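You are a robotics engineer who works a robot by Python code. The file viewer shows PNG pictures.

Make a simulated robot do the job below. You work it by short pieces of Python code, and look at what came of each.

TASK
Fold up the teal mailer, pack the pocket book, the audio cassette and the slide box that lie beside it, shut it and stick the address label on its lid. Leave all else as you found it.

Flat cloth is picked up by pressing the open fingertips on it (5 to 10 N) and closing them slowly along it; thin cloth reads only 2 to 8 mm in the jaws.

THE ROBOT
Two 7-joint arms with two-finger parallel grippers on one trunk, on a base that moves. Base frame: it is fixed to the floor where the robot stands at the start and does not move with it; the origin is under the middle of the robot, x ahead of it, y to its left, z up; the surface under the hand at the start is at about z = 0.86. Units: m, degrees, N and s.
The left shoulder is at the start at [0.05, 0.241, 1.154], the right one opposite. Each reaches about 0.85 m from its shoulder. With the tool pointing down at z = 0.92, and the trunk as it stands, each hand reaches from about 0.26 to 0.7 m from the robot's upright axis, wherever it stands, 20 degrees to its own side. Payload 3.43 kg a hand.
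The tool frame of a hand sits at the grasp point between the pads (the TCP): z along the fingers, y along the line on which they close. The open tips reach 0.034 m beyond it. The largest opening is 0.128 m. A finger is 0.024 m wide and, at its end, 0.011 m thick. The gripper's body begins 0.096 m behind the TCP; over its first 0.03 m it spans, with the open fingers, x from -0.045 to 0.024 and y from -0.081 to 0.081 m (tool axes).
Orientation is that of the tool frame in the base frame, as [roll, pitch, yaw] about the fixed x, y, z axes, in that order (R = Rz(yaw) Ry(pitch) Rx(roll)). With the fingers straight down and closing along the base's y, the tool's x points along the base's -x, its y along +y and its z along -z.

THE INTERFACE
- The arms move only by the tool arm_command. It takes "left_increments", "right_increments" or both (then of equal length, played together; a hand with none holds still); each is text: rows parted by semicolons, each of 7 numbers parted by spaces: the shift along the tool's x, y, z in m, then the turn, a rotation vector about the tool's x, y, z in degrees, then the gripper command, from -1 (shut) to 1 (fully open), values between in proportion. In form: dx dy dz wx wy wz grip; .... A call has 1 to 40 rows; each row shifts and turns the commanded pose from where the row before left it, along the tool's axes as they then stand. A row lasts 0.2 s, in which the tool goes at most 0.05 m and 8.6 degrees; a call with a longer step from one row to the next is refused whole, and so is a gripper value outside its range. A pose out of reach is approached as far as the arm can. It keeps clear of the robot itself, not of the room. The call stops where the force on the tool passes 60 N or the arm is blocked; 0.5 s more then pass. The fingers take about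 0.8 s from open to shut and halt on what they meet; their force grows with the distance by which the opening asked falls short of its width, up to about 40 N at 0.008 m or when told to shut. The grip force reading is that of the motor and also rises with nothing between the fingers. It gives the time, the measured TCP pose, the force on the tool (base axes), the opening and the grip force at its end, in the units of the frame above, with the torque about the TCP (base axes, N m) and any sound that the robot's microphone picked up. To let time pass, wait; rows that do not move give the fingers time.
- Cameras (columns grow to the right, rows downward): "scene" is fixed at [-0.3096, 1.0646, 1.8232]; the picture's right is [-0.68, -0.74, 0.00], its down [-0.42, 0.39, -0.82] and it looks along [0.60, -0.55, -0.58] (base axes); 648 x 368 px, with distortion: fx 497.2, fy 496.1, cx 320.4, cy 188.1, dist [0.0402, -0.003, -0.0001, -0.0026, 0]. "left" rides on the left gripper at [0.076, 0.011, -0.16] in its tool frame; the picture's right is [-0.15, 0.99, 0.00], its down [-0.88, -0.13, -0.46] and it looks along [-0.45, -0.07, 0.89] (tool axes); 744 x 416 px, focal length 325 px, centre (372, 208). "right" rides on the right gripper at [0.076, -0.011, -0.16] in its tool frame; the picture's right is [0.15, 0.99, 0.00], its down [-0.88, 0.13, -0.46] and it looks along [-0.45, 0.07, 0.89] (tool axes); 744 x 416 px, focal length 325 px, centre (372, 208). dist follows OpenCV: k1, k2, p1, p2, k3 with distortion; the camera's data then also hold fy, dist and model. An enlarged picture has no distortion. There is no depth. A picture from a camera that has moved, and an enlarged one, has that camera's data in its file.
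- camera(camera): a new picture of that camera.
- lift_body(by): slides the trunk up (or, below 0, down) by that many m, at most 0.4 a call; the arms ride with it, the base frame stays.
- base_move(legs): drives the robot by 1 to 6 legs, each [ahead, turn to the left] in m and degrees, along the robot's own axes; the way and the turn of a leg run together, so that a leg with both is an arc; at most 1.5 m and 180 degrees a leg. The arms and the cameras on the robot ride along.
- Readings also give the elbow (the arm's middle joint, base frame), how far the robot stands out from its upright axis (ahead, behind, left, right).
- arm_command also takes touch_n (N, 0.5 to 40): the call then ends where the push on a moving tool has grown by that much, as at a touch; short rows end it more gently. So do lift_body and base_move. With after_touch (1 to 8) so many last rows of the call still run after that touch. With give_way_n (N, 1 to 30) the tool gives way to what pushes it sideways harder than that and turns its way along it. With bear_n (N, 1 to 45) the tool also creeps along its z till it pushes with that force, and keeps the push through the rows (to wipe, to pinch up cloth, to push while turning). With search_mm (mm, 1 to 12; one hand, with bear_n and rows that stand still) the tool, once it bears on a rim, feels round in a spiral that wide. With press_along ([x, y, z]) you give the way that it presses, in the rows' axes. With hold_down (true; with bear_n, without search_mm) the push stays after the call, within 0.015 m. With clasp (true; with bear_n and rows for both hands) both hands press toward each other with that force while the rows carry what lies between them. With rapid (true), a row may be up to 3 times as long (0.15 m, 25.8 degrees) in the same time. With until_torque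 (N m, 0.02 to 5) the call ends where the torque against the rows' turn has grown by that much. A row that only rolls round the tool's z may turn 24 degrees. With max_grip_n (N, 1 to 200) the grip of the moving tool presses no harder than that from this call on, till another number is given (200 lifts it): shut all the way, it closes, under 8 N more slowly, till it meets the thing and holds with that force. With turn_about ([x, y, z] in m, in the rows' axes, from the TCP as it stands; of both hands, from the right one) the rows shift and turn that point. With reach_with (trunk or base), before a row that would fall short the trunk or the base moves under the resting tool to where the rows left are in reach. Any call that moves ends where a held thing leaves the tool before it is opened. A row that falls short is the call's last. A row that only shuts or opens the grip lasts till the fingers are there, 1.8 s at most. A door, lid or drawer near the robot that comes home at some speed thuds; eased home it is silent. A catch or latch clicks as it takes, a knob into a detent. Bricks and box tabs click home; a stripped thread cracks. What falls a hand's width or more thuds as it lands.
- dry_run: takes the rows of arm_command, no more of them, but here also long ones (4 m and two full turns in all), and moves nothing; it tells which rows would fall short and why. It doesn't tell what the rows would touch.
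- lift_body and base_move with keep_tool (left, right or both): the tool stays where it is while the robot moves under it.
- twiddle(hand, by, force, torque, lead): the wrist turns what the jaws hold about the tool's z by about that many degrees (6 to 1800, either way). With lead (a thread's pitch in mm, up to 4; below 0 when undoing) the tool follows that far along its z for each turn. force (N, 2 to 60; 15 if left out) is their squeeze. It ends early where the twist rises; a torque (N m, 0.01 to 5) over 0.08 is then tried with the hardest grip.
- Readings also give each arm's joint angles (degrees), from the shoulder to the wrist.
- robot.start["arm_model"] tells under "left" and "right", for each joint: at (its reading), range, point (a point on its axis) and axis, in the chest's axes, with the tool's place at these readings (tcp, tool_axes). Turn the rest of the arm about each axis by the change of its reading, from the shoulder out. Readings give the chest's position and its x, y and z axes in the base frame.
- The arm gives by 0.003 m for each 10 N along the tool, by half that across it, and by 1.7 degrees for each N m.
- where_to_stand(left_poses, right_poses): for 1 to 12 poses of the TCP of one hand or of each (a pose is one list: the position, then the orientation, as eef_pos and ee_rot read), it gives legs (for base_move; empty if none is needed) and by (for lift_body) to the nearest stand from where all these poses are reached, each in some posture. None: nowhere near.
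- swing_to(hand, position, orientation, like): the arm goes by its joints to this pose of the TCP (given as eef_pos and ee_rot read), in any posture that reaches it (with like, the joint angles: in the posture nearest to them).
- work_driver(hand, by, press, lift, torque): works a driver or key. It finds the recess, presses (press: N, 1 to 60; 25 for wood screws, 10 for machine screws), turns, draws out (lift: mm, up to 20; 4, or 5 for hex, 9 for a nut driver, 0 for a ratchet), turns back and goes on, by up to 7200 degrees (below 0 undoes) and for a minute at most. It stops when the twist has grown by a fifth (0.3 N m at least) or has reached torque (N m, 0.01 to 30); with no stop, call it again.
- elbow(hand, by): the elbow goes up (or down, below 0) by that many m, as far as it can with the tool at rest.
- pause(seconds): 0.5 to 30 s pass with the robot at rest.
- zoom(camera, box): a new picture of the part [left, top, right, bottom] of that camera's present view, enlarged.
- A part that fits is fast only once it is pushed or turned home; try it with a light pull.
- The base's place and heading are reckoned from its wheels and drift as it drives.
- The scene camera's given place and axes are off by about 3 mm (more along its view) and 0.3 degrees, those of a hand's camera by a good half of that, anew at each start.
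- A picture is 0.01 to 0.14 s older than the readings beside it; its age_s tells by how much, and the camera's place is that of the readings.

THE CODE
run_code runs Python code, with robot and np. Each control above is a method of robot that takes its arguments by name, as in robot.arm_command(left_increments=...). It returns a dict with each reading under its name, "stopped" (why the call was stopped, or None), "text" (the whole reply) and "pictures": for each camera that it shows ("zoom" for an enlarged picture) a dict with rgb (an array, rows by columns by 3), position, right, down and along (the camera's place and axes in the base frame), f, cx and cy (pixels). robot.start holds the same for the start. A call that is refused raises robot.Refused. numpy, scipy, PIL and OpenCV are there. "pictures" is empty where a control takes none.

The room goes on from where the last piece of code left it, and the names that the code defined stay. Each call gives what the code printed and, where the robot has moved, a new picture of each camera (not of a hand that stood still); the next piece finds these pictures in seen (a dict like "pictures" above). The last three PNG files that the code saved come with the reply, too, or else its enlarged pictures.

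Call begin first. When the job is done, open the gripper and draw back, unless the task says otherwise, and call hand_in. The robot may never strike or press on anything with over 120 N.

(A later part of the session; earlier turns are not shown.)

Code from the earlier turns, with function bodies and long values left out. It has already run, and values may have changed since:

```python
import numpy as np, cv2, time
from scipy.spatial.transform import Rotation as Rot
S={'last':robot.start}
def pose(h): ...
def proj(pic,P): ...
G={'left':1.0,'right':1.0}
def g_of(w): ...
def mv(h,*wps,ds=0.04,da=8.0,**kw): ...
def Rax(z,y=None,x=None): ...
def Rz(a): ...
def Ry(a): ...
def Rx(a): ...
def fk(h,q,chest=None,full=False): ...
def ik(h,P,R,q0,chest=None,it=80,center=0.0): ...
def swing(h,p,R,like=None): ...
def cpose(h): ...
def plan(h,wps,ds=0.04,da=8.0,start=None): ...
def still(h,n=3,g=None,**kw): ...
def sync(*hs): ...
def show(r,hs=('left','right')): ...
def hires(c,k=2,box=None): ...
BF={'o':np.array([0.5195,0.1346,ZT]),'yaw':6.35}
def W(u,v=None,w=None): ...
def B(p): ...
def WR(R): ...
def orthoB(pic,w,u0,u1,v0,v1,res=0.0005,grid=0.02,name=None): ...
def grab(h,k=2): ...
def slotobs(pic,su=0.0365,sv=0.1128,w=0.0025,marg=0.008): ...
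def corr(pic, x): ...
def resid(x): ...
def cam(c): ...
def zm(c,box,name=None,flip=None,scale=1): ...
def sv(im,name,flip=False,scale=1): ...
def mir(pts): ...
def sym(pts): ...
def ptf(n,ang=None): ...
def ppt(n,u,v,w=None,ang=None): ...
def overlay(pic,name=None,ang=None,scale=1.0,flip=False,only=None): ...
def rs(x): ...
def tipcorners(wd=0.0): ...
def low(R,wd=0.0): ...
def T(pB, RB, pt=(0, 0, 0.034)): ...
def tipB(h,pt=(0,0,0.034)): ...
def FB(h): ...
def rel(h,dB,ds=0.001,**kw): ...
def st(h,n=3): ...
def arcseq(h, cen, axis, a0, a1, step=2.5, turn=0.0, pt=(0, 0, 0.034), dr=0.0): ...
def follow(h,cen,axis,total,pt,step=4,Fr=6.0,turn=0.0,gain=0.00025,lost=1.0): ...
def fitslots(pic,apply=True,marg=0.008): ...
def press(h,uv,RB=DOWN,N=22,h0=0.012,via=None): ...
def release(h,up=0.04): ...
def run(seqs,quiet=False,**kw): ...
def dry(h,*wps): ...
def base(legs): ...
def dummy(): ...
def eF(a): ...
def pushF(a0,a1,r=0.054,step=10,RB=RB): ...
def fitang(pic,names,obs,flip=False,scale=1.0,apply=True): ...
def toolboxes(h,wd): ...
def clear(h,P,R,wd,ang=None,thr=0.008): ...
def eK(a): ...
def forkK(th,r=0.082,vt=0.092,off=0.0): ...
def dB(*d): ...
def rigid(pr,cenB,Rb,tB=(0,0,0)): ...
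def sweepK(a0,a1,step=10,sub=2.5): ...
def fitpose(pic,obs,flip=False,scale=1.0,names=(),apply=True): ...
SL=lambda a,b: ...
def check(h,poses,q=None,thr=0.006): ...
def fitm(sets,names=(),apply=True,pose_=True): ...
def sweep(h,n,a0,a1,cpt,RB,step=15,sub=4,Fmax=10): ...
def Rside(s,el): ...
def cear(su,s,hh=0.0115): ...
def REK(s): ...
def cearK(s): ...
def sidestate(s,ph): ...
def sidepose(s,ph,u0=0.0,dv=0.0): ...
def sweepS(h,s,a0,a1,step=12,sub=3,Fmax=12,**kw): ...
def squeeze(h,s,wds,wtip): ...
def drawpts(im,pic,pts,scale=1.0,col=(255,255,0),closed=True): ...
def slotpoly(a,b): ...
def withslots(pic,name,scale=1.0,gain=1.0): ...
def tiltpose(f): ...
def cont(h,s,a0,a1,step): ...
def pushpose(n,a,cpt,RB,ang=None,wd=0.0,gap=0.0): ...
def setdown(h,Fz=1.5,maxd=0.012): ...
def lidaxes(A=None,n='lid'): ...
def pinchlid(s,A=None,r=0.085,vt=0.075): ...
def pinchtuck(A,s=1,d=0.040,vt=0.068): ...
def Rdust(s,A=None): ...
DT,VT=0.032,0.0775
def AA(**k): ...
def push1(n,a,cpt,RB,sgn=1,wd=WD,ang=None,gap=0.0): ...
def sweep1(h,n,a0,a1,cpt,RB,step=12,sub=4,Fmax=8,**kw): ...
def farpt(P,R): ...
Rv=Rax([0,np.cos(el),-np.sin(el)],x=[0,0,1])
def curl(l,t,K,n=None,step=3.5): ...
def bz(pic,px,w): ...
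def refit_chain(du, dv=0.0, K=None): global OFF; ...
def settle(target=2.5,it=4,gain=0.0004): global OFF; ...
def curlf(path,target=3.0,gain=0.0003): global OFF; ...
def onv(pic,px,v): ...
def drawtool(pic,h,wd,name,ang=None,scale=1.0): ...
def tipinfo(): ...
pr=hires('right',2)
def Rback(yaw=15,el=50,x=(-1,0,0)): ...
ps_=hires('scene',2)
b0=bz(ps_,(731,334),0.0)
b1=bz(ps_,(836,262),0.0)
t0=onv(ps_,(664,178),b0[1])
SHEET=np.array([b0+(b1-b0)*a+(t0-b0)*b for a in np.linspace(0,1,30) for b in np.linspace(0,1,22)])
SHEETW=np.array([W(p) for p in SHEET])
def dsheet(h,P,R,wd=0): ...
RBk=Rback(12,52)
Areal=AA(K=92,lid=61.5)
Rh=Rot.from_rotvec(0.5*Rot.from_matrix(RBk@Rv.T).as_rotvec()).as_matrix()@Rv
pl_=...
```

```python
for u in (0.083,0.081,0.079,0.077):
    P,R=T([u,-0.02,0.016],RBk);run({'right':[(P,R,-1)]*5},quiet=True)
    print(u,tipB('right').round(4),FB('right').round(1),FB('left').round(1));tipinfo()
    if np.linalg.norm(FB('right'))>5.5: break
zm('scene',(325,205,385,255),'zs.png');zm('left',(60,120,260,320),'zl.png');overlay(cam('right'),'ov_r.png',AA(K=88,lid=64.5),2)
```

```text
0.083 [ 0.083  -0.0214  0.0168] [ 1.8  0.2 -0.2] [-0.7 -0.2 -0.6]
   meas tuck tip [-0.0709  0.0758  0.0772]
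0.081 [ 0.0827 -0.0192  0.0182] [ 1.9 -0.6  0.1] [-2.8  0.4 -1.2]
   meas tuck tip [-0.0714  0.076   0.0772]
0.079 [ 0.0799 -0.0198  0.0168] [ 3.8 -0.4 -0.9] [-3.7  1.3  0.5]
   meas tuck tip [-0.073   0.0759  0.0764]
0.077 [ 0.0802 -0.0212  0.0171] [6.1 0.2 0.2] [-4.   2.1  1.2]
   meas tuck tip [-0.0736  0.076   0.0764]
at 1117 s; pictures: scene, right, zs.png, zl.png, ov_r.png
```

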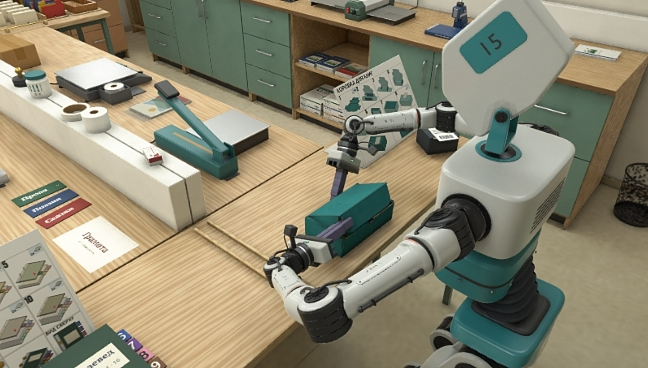

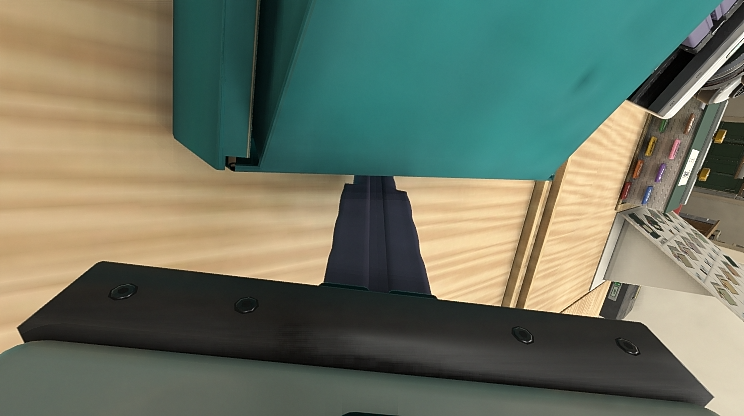

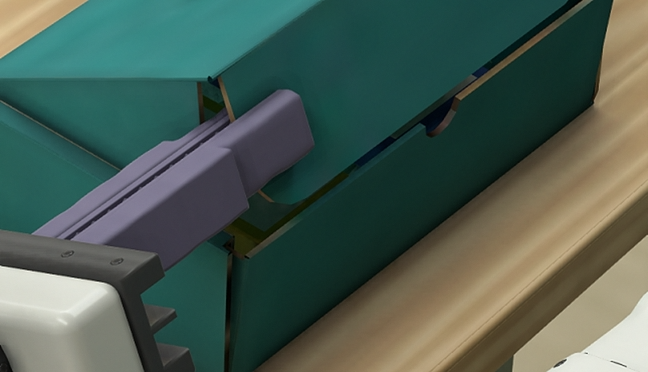

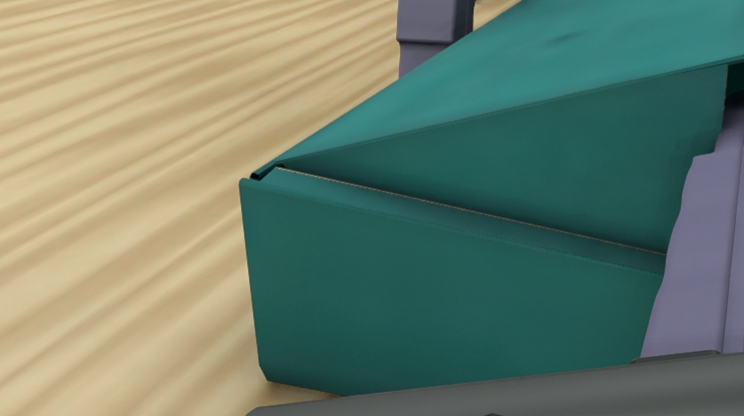

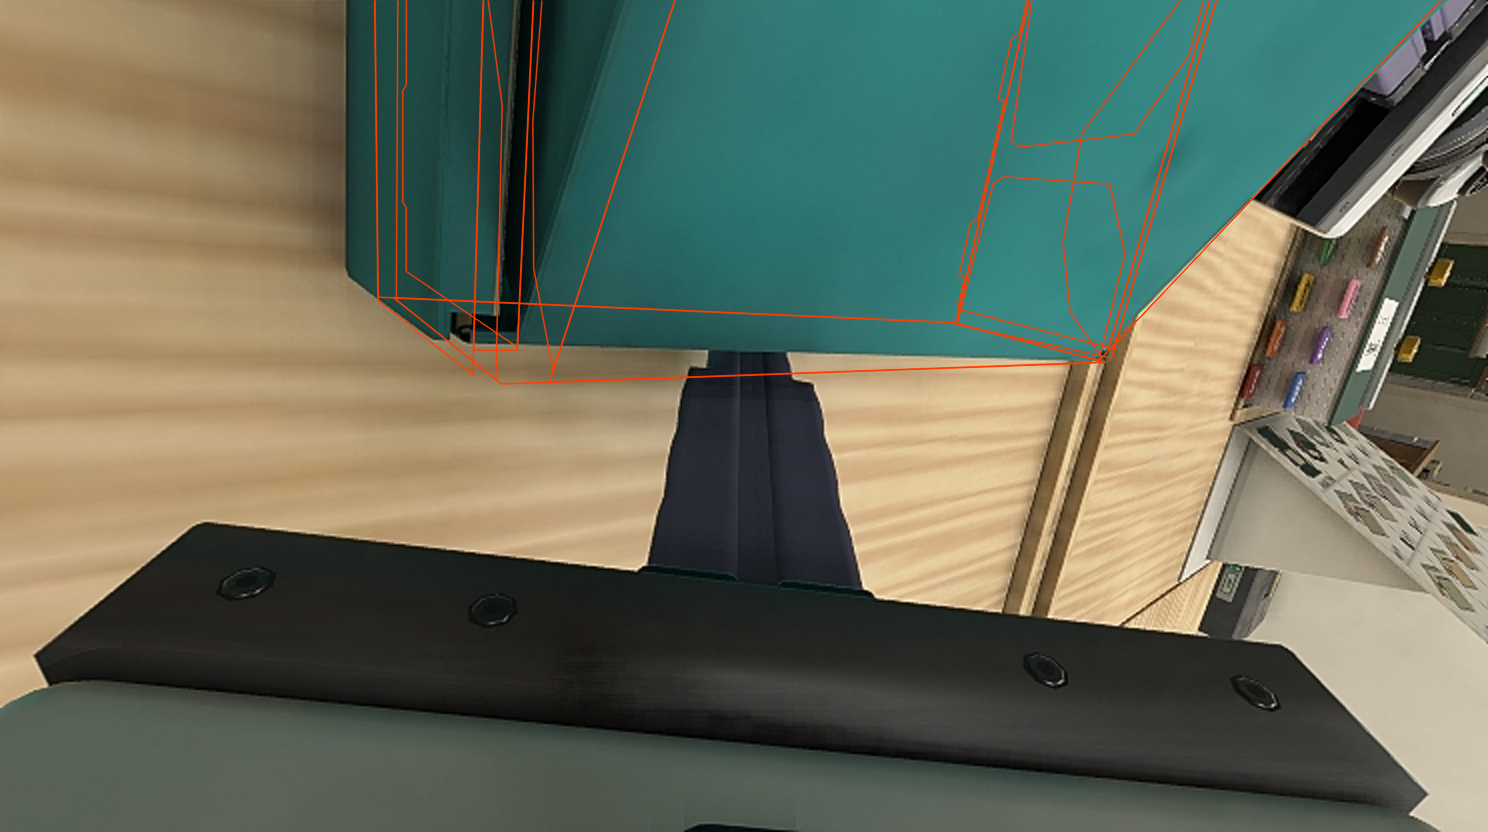

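```python
print(Rz(-BF['yaw'])@np.array(S['last']['left_torque']))
Pc,Rc=cpose('left');Pm,Rm_=pose('left')
print('pose err mm',(B(Pm)-B(Pc))*1000,Rz(-BF['yaw'])@Rot.from_matrix(Rm_@Rc.T).as_rotvec(degrees=True))
mv('right',T([0.098,-0.02,0.017],RBk),ds=0.007,quiet=True);still('right',2);st('left');tipinfo()
for yaw,el,roll in ((14,50,0),(14,50,20),(14,50,-20),(14,58,0)):
    RB=Rback(yaw,el)@Rz(roll)
    cs=tipcorners(0)-[0,0,0.034];Q=cs@RB.T;i=np.argmin(Q[:,0])
    print(yaw,el,roll,'lead corner',Q[i].round(4),'lowest',Q[:,2].min().round(4))
    check('right',[('low',T([0.10,0.05,0.014],RB),0,Areal),('at',T([0.085,0.05,0.014],RB),0,AA(K=84,lid=69))],thr=0.01)
    dry('right',T([0.10,0.05,0.014],RB))
```

```text
[-0.0841  0.1594 -0.43  ]
pose err mm [-3.0703  0.17    0.2655] [ 0.2344 -0.1034 -1.1188]
t=1118.9 stop=None
 right p=[0.5986, 0.1797, 0.9044] r=[141.5, -9.6, -166.6] F=[-1.1, -0.5, 0.1] T=[-0.03, -0.01, 0.0] w=0.0001 gf=28.4 q=[  82   14  -87   57  -60   72 -148] 
left tip [-0.0596  0.0745  0.1046] F [-0.1 -0.4 -0.7] T [-0.19, 0.18, -0.13] w 0.0016
   meas tuck tip [-0.0719  0.0747  0.0762]
14 50 0 lead corner [-0.0116 -0.0103 -0.0048] lowest -0.0093
low [  81.   -0.  -86.   40.  -58.   74. -152.]  {'tip+/table': 11.8, 'tip-/table': 4.7}
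at [  80.    3.  -87.   48.  -59.   71. -149.]  {'tip-/floor': 7.1, 'tip+/K': 0.3, 'tip-/K': 1.0, 'fin+/K': 4.4, 'fin-/K': 5.2, 'fin+/lid': 5.9, 'fin-/lid': 9.1, 'tip+/table': 11.8, 'tip-/table': 4.7}
every row is in reach
14 50 20 lead corner [-0.0146 -0.0071 -0.0012] lowest -0.0107
low [  81.   -0.  -88.   40.  -56.   73. -133.]  {'tip+/table': 9.3, 'tip-/table': 3.3}
at [  81.    3.  -89.   48.  -56.   70. -129.]  {'tip-/floor': 9.3, 'tip+/K': 1.7, 'tip-/K': -0.7, 'fin+/K': 6.0, 'fin-/K': 1.8, 'body/K': 0.6, 'fin+/lid': 8.9, 'fin-/lid': 6.6, 'body/lid': 0.7, 'tip+/table': 9.3, 'tip-/table': 3.3}
every row is in reach
14 50 -20 lead corner [-0.0146  0.0024  0.0068] lowest -0.0079
low [  80.   -0.  -83.   40.  -61.   75. -172.]  {'tip+/table': 13.5, 'tip-/table': 6.1}
at [  79.    3.  -84.   48.  -62.   72. -168.]  {'tip-/floor': 7.9, 'tip+/K': -1.3, 'tip-/K': 2.3, 'fin+/K': 0.7, 'fin-/K': 6.7, 'fin+/lid': 2.7, 'tip+/table': 13.5, 'tip-/table': 6.1}
every row is in reach
14 58 0 lead corner [-0.0116 -0.0109 -0.0034] lowest -0.0083
low [  84.   -6.  -89.   34.  -60.   78. -149.]  {'tip+/table': 11.5, 'tip-/table': 5.7}
at [  84.   -2.  -90.   43.  -61.   75. -144.]  {'tip-/floor': 8.5, 'tip+/K': 0.5, 'tip-/K': 0.9, 'fin+/K': 4.2, 'fin-/K': 4.9, 'fin+/lid': 5.1, 'fin-/lid': 7.5, 'tip+/table': 11.5, 'tip-/table': 5.7}
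every row is in reach
at 1120 s; pictures: scene, right
```

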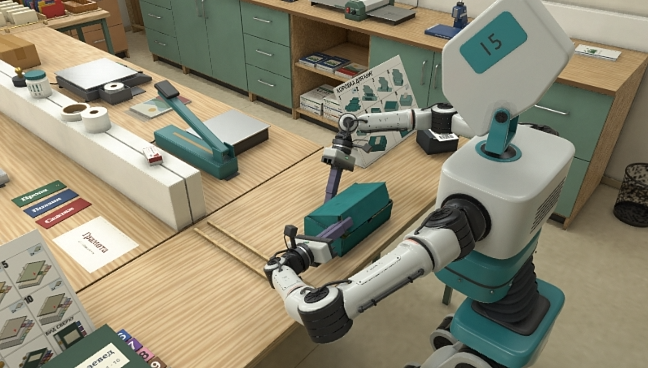

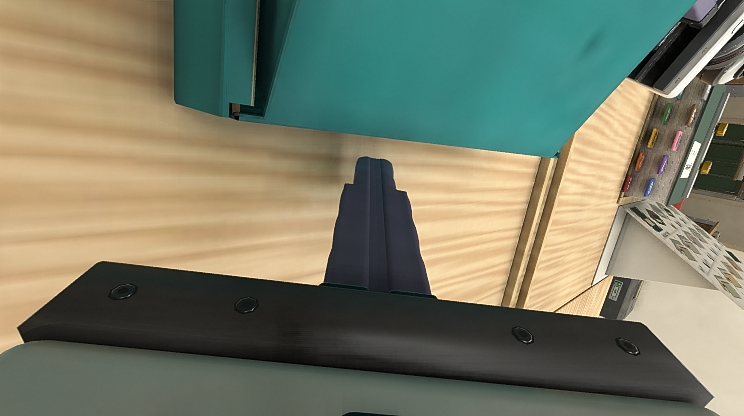

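```python
RBk=Rback(14,50)@Rz(8)
VB=0.055
check('right',[('low',T([0.10,VB,0.014],RBk),0,Areal),('at',T([0.08,VB,0.014],RBk),0,AA(K=86,lid=67))],thr=0.012)
mv('right',T([0.10,VB,0.016],RBk),ds=0.015,quiet=True)
mv('right',T([0.09,VB,0.015],RBk),ds=0.004,quiet=True)
zm('left',(60,120,260,320),'zl0.png')
for u in (0.087,0.084,0.081,0.078,0.076,0.074,0.072):
    P,R=T([u,VB,0.015],RBk);run({'right':[(P,R,-1)]*5},quiet=True)
    print(u,tipB('right').round(4),FB('right').round(1),FB('left').round(1));tipinfo()
    if np.linalg.norm(FB('right'))>8: break
zm('scene',(325,205,385,255),'zs.png');zm('left',(60,120,260,320),'zl.png')
```

```text
low [  81.   -1.  -87.   39.  -57.   73. -145.]  {'tip+/table': 10.7, 'tip-/table': 4.0}
at [  81.    3.  -88.   50.  -58.   70. -140.]  {'tip-/floor': 6.5, 'tip+/K': -2.7, 'tip-/K': -3.5, 'fin+/K': 2.5, 'fin-/K': 0.6, 'body/K': 0.2, 'fin+/lid': 5.4, 'fin-/lid': 6.4, 'body/lid': 0.2, 'body/dR': 11.6, 'tip+/table': 10.7, 'tip-/table': 4.0}
0.087 [0.087  0.0548 0.0158] [-0.  -0.4 -0.3] [-0.3 -0.5 -1.3]
   meas tuck tip [-0.0719  0.0748  0.0762]
0.084 [0.085  0.0541 0.0148] [ 0.8  0.8 -0.4] [-0.5  0.3 -1. ]
   meas tuck tip [-0.072   0.0747  0.0762]
0.081 [0.0839 0.0543 0.0144] [ 4.4  0.2 -0.1] [-3.2 -0.5 -0.1]
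   meas tuck tip [-0.0721  0.0744  0.0773]
0.078 [0.0831 0.0549 0.016 ] [ 6.7 -1.2 -0.3] [-4.5  0.2  0.5]
   meas tuck tip [-0.0732  0.0738  0.0773]
0.076 [0.0817 0.0545 0.0162] [ 7.4  0.8 -0.6] [-5.5  1.3  2.3]
   meas tuck tip [-0.0737  0.0739  0.0774]
0.074 [0.0801 0.0526 0.016 ] [ 8.6 -0.1 -0.6] [-7.1  1.5  2.6]
   meas tuck tip [-0.0748  0.0748  0.0782]
at 1129 s; pictures: scene, right, zl0.png, zs.png, zl.png
```

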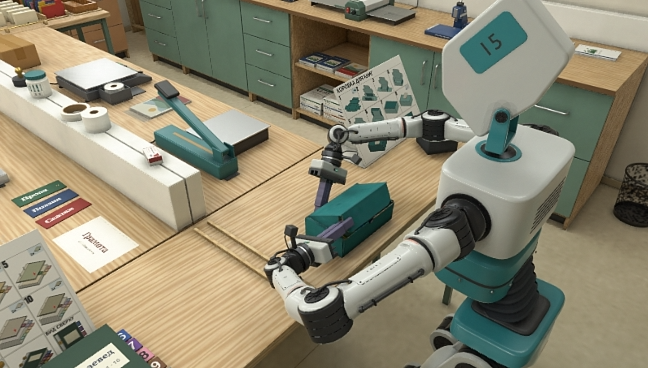

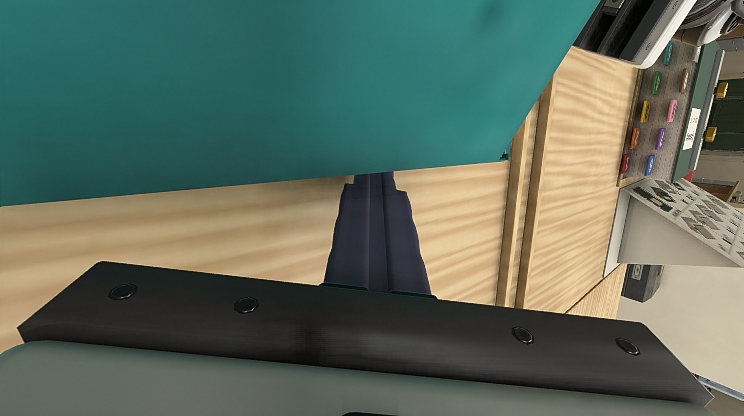

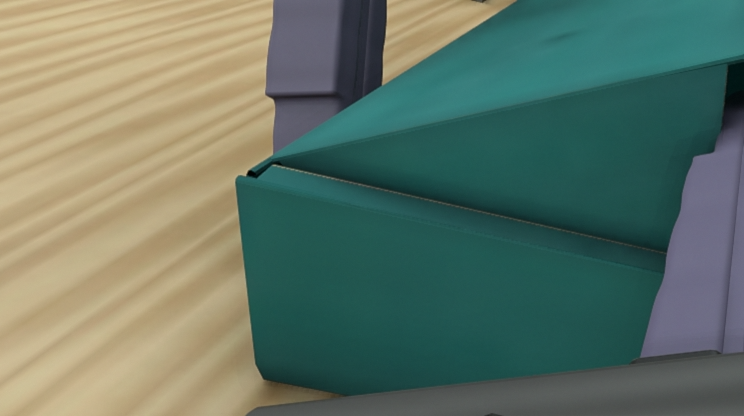

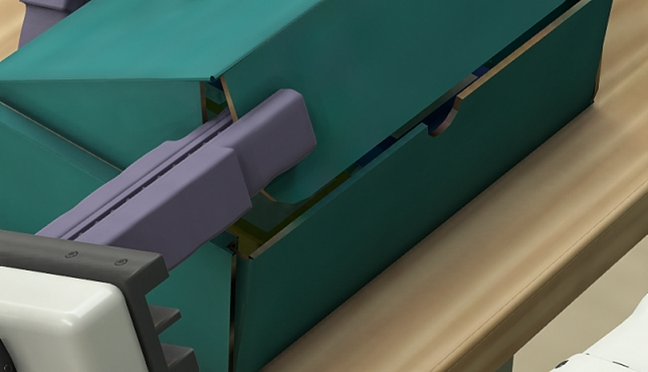

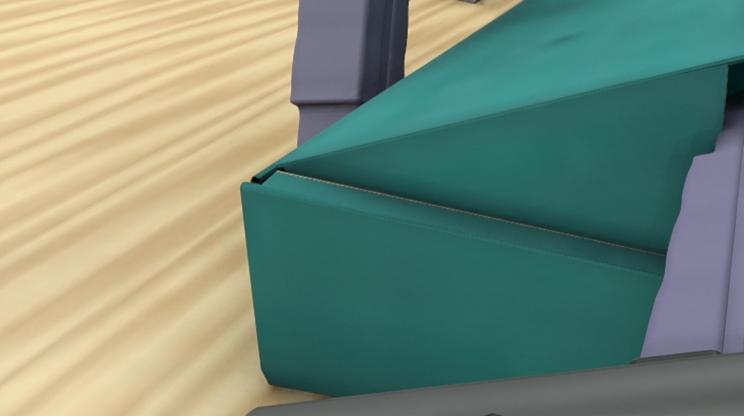

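```python
def loa(h):
    F=FB(h);Tq=Rz(-BF['yaw'])@np.array(S['last'][h+'_torque']);P,R=pose(h)
    r0=np.cross(F,Tq)/(F@F);print(h,'F',F.round(1),'T',Tq.round(2),'line through',(B(P)+r0).round(3),'TCP',B(P).round(3))
still('right',5);loa('right');loa('left')
overlay(cam('right'),'ov_r.png',AA(K=90,lid=62.5),2)
zm('scene',(280,140,400,250),'zs.png')
```

```text
t=1129.6 stop=None
 right p=[0.5723, 0.2484, 0.9014] r=[140.7, -15.1, -171.9] F=[8.1, 0.4, -0.3] T=[0.01, -0.17, -0.17] w=0.0001 gf=28.8 q=[  81    5  -87   53  -60   69 -138] 
right F [ 8.1 -0.4 -0.3] T [-0.01 -0.17 -0.17] line through [0.088 0.052 0.02 ] TCP [0.088 0.031 0.041]
left F [-7.6  1.3  2.6] T [-0.09  0.12 -0.24] line through [-0.071  0.078  0.095] TCP [-0.062  0.109  0.107]
at 1130 s; pictures: scene, ov_r.png, zs.png
```

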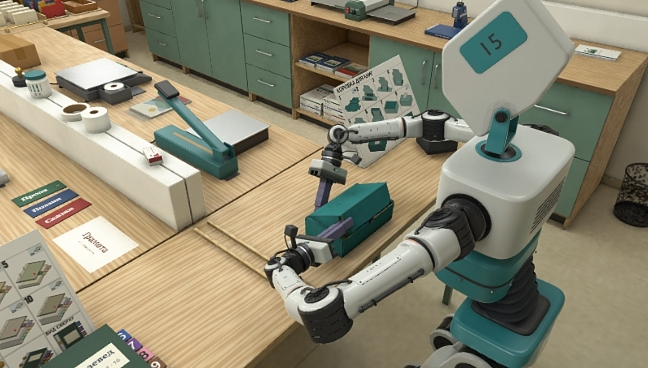

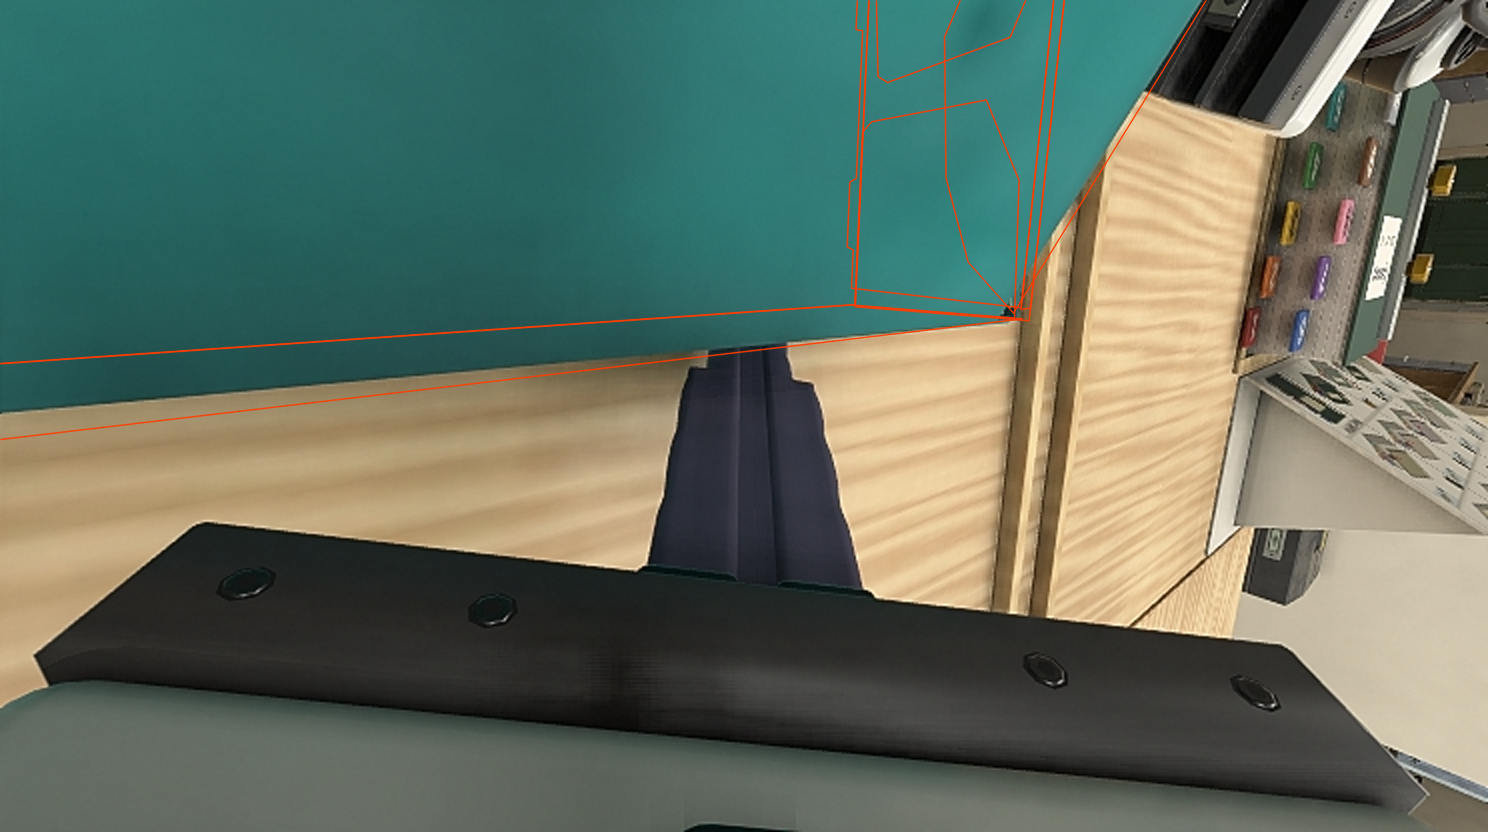

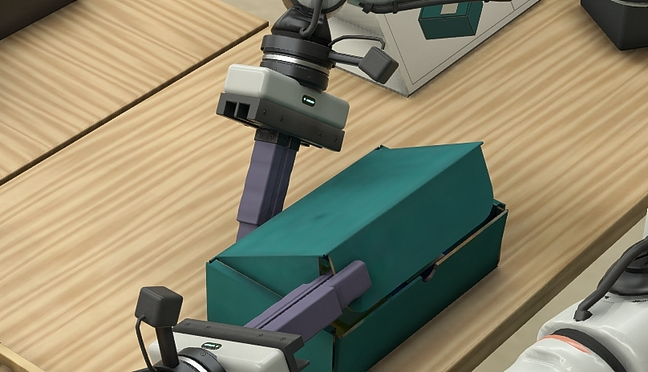

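```python
z2=zm('scene',(330,205,390,255))
im=cv2.resize(z2['rgb'],None,fx=2.4,fy=2.4,interpolation=cv2.INTER_CUBIC)
im=np.clip((im/255.)**0.7*255,0,255).astype(np.uint8)
sv(im,'zs_raw.png')
P,R=pose('left')
def tk(d,v,side=0):  # point on tuck from the measured hand pose; side +1 outer face
    RB=Rz(-BF['yaw'])@R;o=RB[:,1]*(1 if RB[0,1]<0 else -1)
    return W(tipB('left')+RB@[-(d-DT),0,VT-v]+o*side*0.0015)
def ln(im,pic,a,b,col,s):
    uv=proj(pic,np.array([a,b]))*s;cv2.line(im,tuple(np.round(uv[0]*16).astype(int).tolist()),tuple(np.round(uv[1]*16).astype(int).tolist()),col,1,cv2.LINE_AA,4)
im2=im.copy()
ln(im2,z2,tk(0.063,0.085,1),tk(0.063,-0.085,1),(255,255,0),2.4)
ln(im2,z2,tk(0.0,0.1025,1),tk(0.047,0.1025,1),(255,255,0),2.4)
ln(im2,z2,tk(0.0,0.1025,1),tk(0.0,-0.1025,1),(255,255,0),2.4)
for w_ in (0,0.003): ln(im2,z2,W(ppt('F',-0.138,0.1158,w_)),W(ppt('F',-0.138,-0.1158,w_)),(255,60,0),2.4)
ln(im2,z2,W(ppt('F',-0.0695,0.1158,0)),W(ppt('F',-0.0695,-0.1158,0)),(255,60,0),2.4)
sv(im2,'zs_ov.png')
```

```text
at 1130 s; pictures: zs_raw.png, zs_ov.png
```

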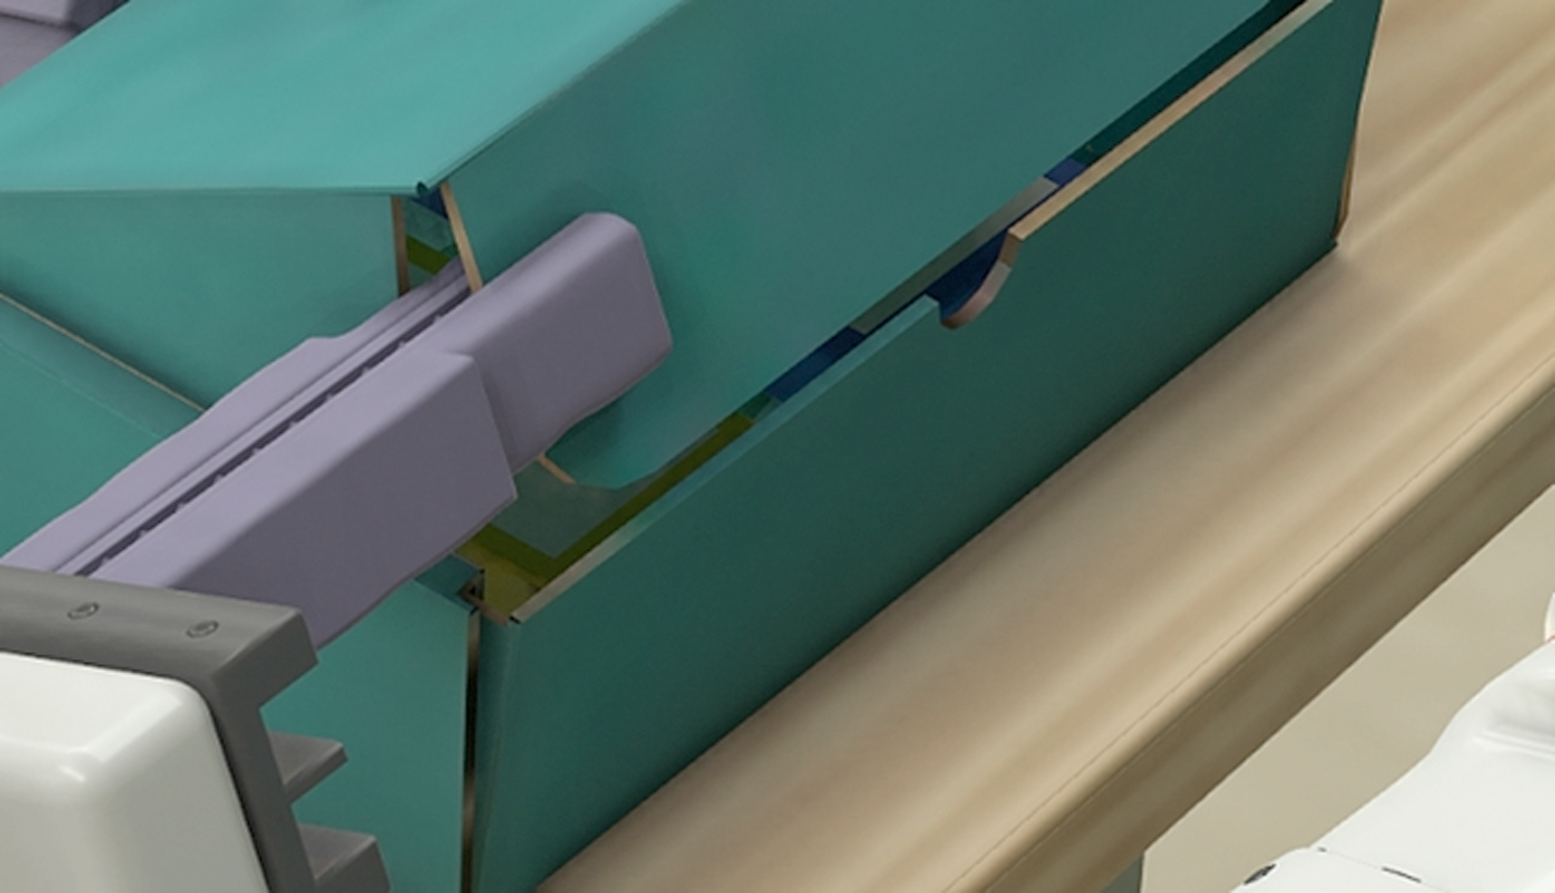

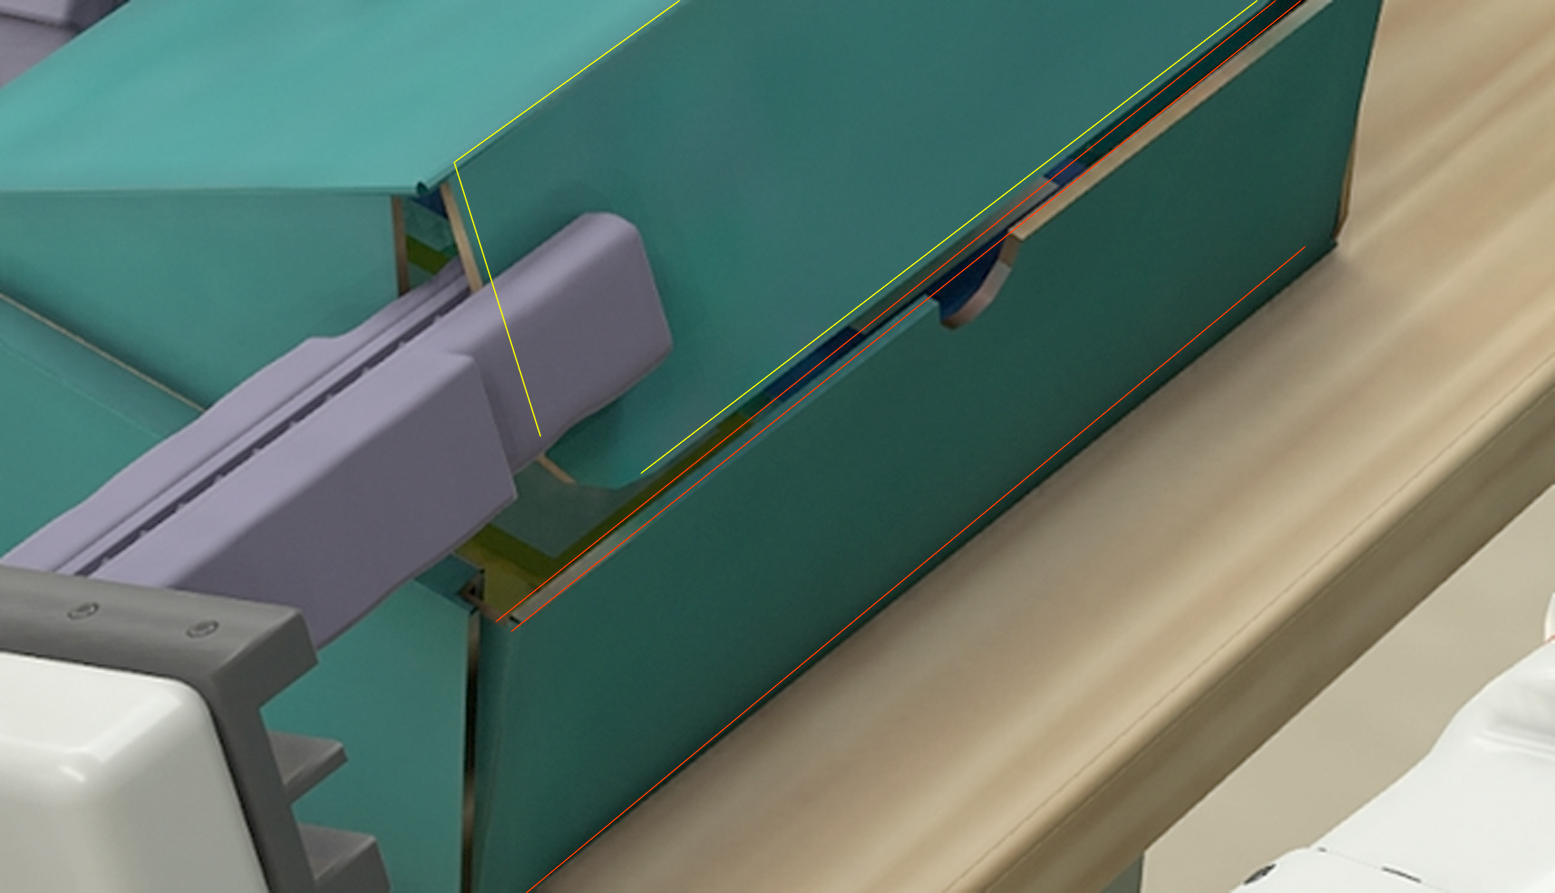

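```python
mv('right',T([0.105,VB,0.017],RBk),ds=0.008,quiet=True)
RB0=Rback(12,52)
mv('right',T([0.112,0.0,0.08],RB0),T([0.09,-0.02,0.15],RB0),T([0.03,-0.10,0.18],Rh),T([-0.04,-0.19,0.16],Rv),ds=0.03,quiet=True)
Pv=T([-0.06,-0.19,0.10],Rv)
mv('right',(Pv[0],Pv[1],1),ds=0.02,quiet=True);still('right',3);st('right');loa('left');tipinfo()
pr=hires('right',2);overlay(pr,'ov_r.png',AA(K=89,lid=63.3));zm('right',(320,30,460,170),'z.png')
```

```text
t=1136.8 stop=None
 right p=[0.4511, -0.0196, 0.9677] r=[-178.3, -77.8, 94.2] F=[1.3, -0.1, -0.9] T=[-0.03, 0.01, -0.01] w=0.1280 gf=0.0 q=[  59   76  -81  113  -17   50 -101] 
right tip [-0.0602 -0.1897  0.1006] F [ 0.2 -0.5 -0.4] T [0.01, 0.04, 0.03] w 0.128
left F [ 0.5 -0.6 -1.6] T [-0.11  0.22 -0.04] line through [0.059 0.17  0.124] TCP [-0.06   0.109  0.105]
   meas tuck tip [-0.072   0.0751  0.0765]
at 1138 s; pictures: scene, right, ov_r.png, z.png
```

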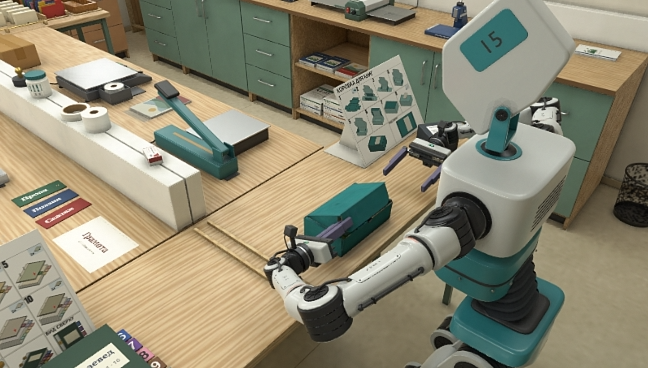

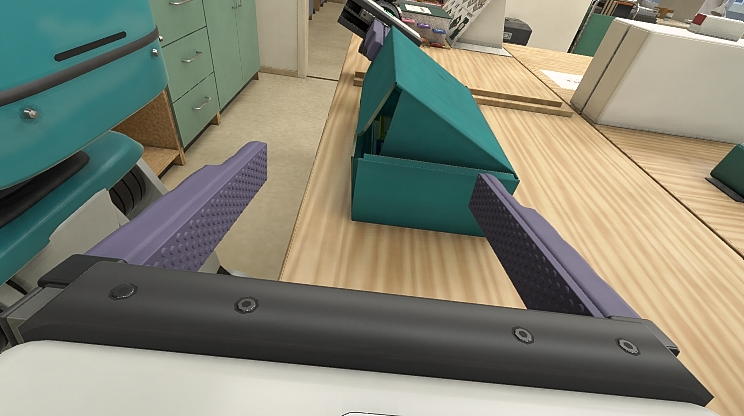

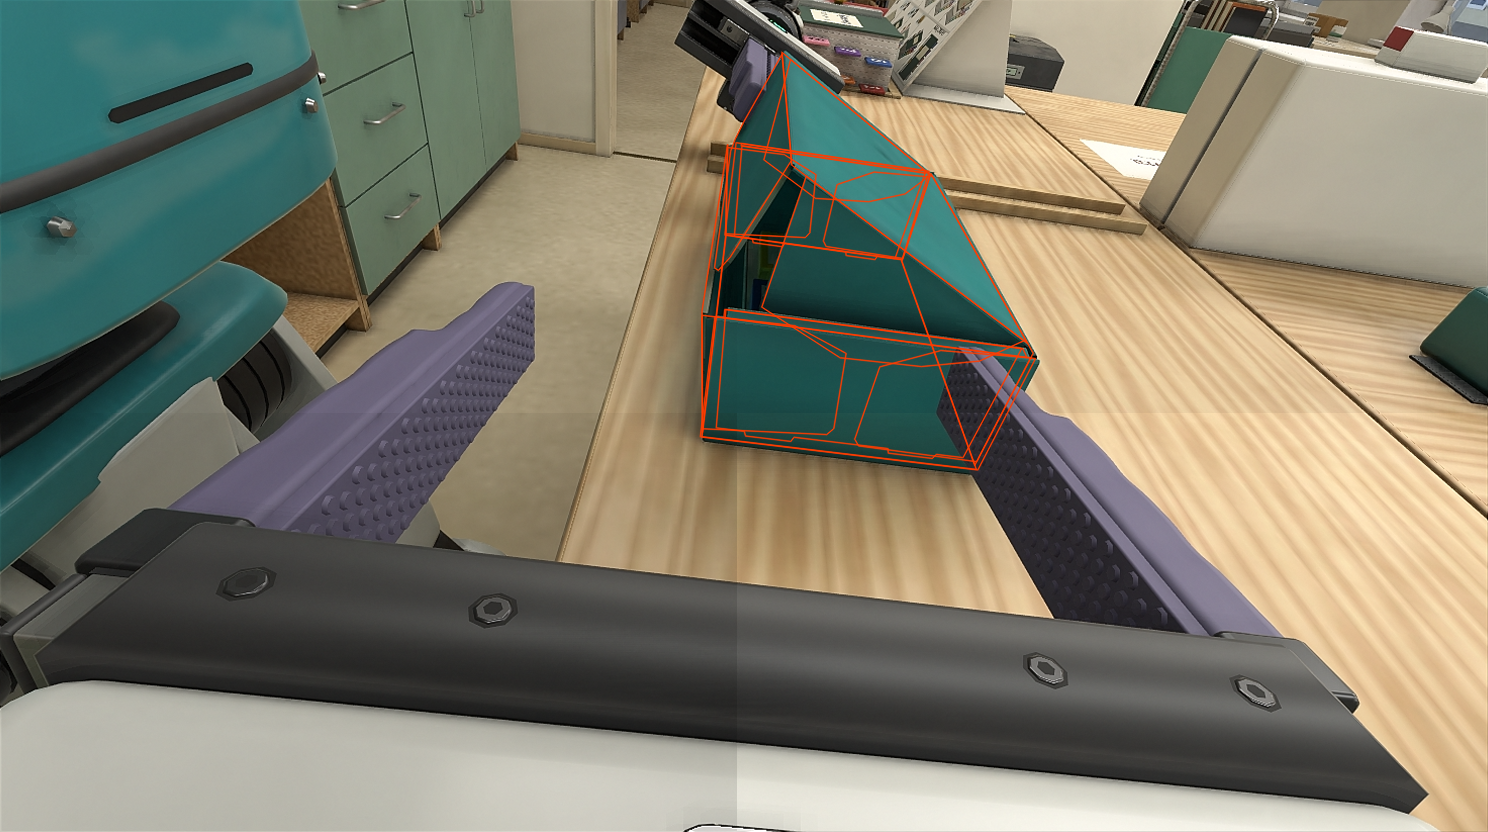

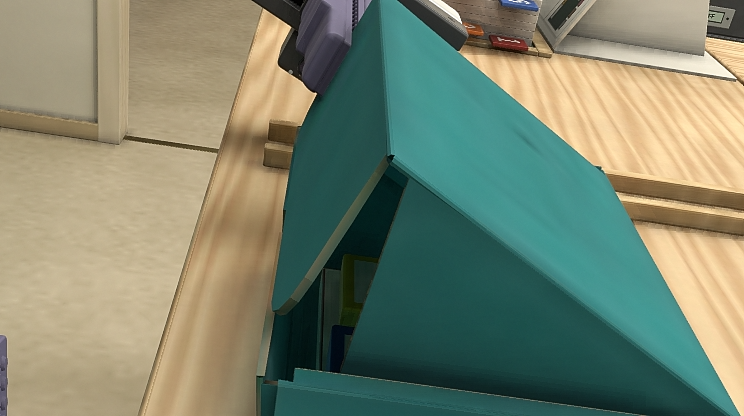

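```python
refit_chain(0.0005,-0.002,K=89)
def moms(n=1):
    F=FB('left');Tq=Rz(-BF['yaw'])@np.array(S['last']['left_torque']);P=B(pose('left')[0]);out=[]
    for pt in (ppt('lid',0.273,0),ppt('lid',0.1385,0)):
        r=pt-P;out.append(Tq[1]-(r[2]*F[0]-r[0]*F[2]))
    print('   Mtuck %.2f Mlid %.2f'%tuple(out));return out
moms()
for l,t in ((61.5,91),(59.5,87.5),(57.5,84),(55.5,80.5),(54,77)):
    curl(l,t,89);moms()
pr=hires('right',2,box=(300,0,560,260));overlay(pr,'ov_r.png')
```

```text
lid 62.3 tuck 95.5 OFF mm [ 1.6  0.  -0.8]
   Mtuck 0.19 Mlid 0.03
lid 62 tuck 91 K 89.0 F [ 0.6 -0.4  0. ] along lid -0.5 normal -0.3 T [-0.14  0.1   0.06] None
   Mtuck 0.09 Mlid 0.13
lid 60 tuck 88 K 89.0 F [-0.5  1.1  1.2] along lid 1.0 normal -0.8 T [-0.1   0.07  0.03] None
   Mtuck 0.11 Mlid 0.21
lid 58 tuck 84 K 89.0 F [ 0.3 -0.4  0.6] along lid 0.1 normal -0.6 T [-0.15  0.09  0.02] None
   Mtuck 0.09 Mlid 0.18
lid 56 tuck 80 K 89.0 F [ 1.1 -0.5  0.3] along lid -0.7 normal -0.9 T [-0.1   0.04  0.03] None
   Mtuck 0.02 Mlid 0.14
lid 54 tuck 77 K 89.0 F [ 0.9 -0.1 -0.6] along lid -1.1 normal -0.1 T [-0.15  0.04  0.03] None
   Mtuck 0.00 Mlid 0.01
at 1144 s; pictures: scene, left, ov_r.png
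```

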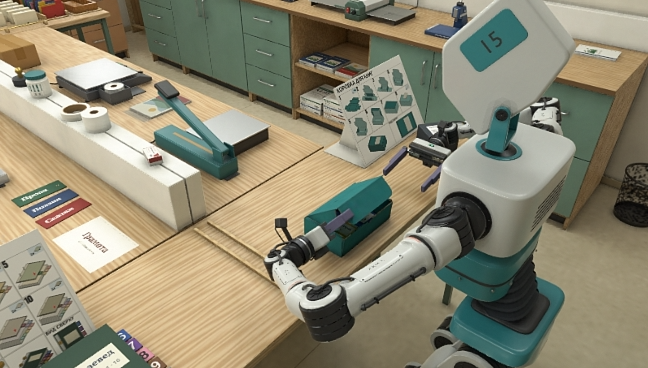

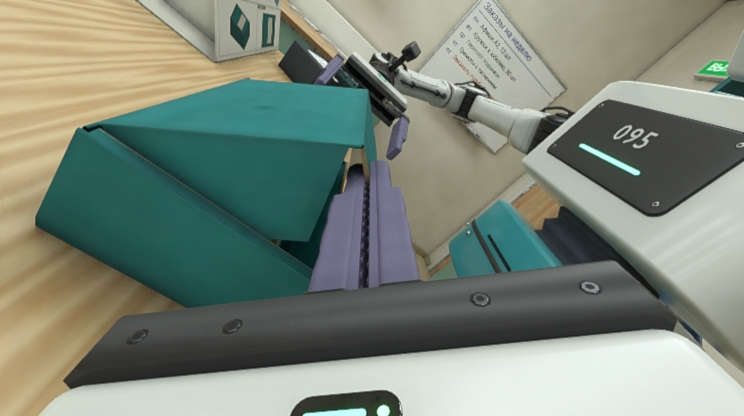

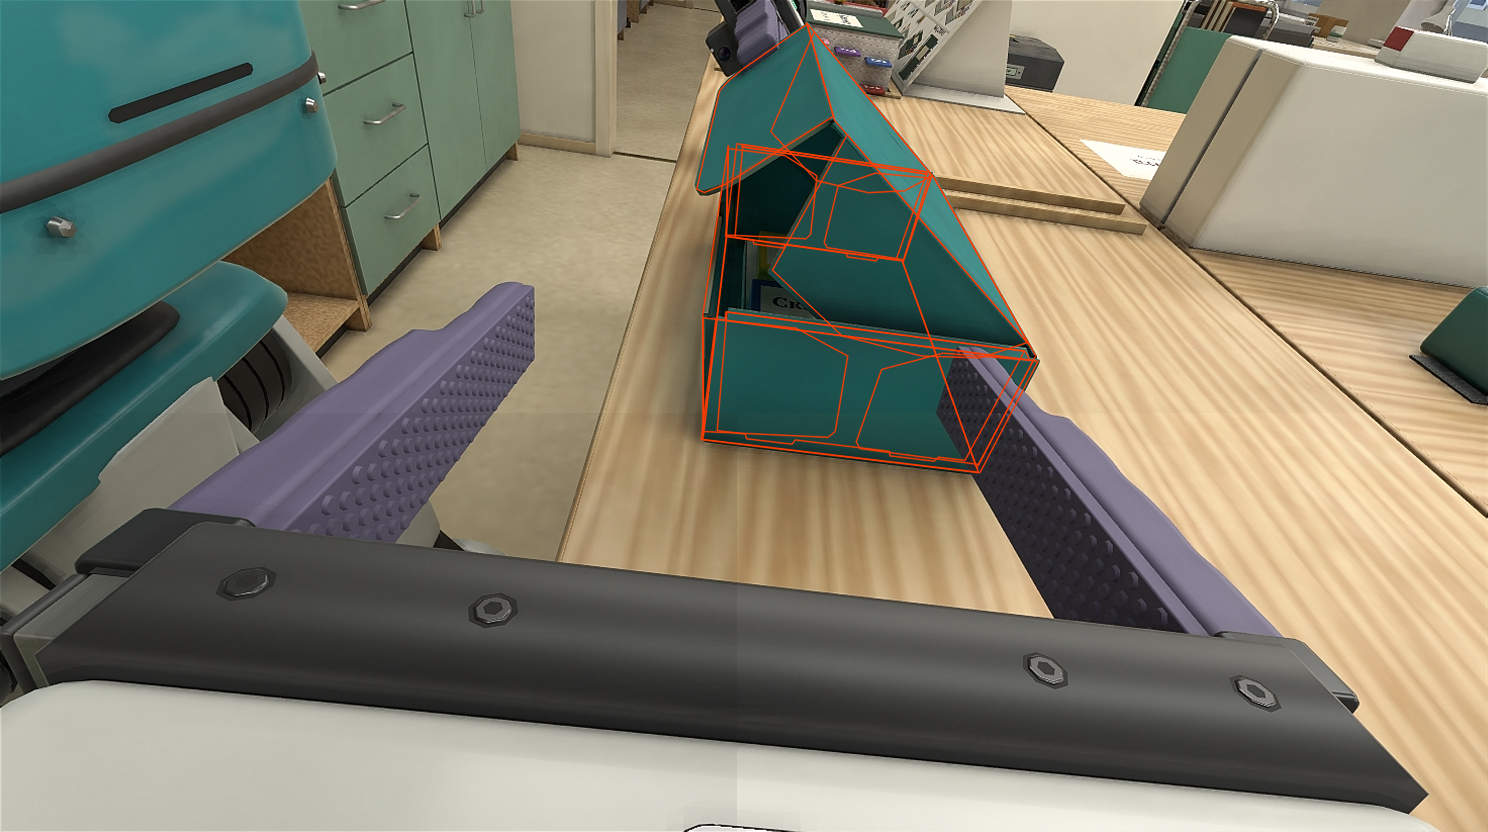

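```python
curl(53,76.5,89);moms()
za=zm('left',(320,110,420,190),'za.png')
still('left',6,g_of(0.011));st('left')
zb=zm('left',(320,110,420,190),'zb.png')
pr=hires('right',2,box=(300,0,560,260));overlay(pr,'ov_r.png')
```

```text
lid 53 tuck 76 K 89.0 F [-0.2  0.8 -0.6] along lid -0.2 normal 0.6 T [-0.04  0.04  0.05] None
   Mtuck 0.03 Mlid -0.05
t=1147.3 stop=None
 left p=[0.4165, 0.3107, 0.9936] r=[89.9, -38.3, 5.9] F=[0.1, -1.0, 0.7] T=[-0.04, 0.02, -0.01] w=0.0110 gf=0.2 q=[ 64  78 -90 105   0  63 -65] 
left tip [-0.0614  0.0773  0.1336] F [-0.5  0.3  0.4] T [0.0, 0.03, 0.0] w 0.011
at 1148 s; pictures: scene, left, za.png, zb.png, ov_r.png
```

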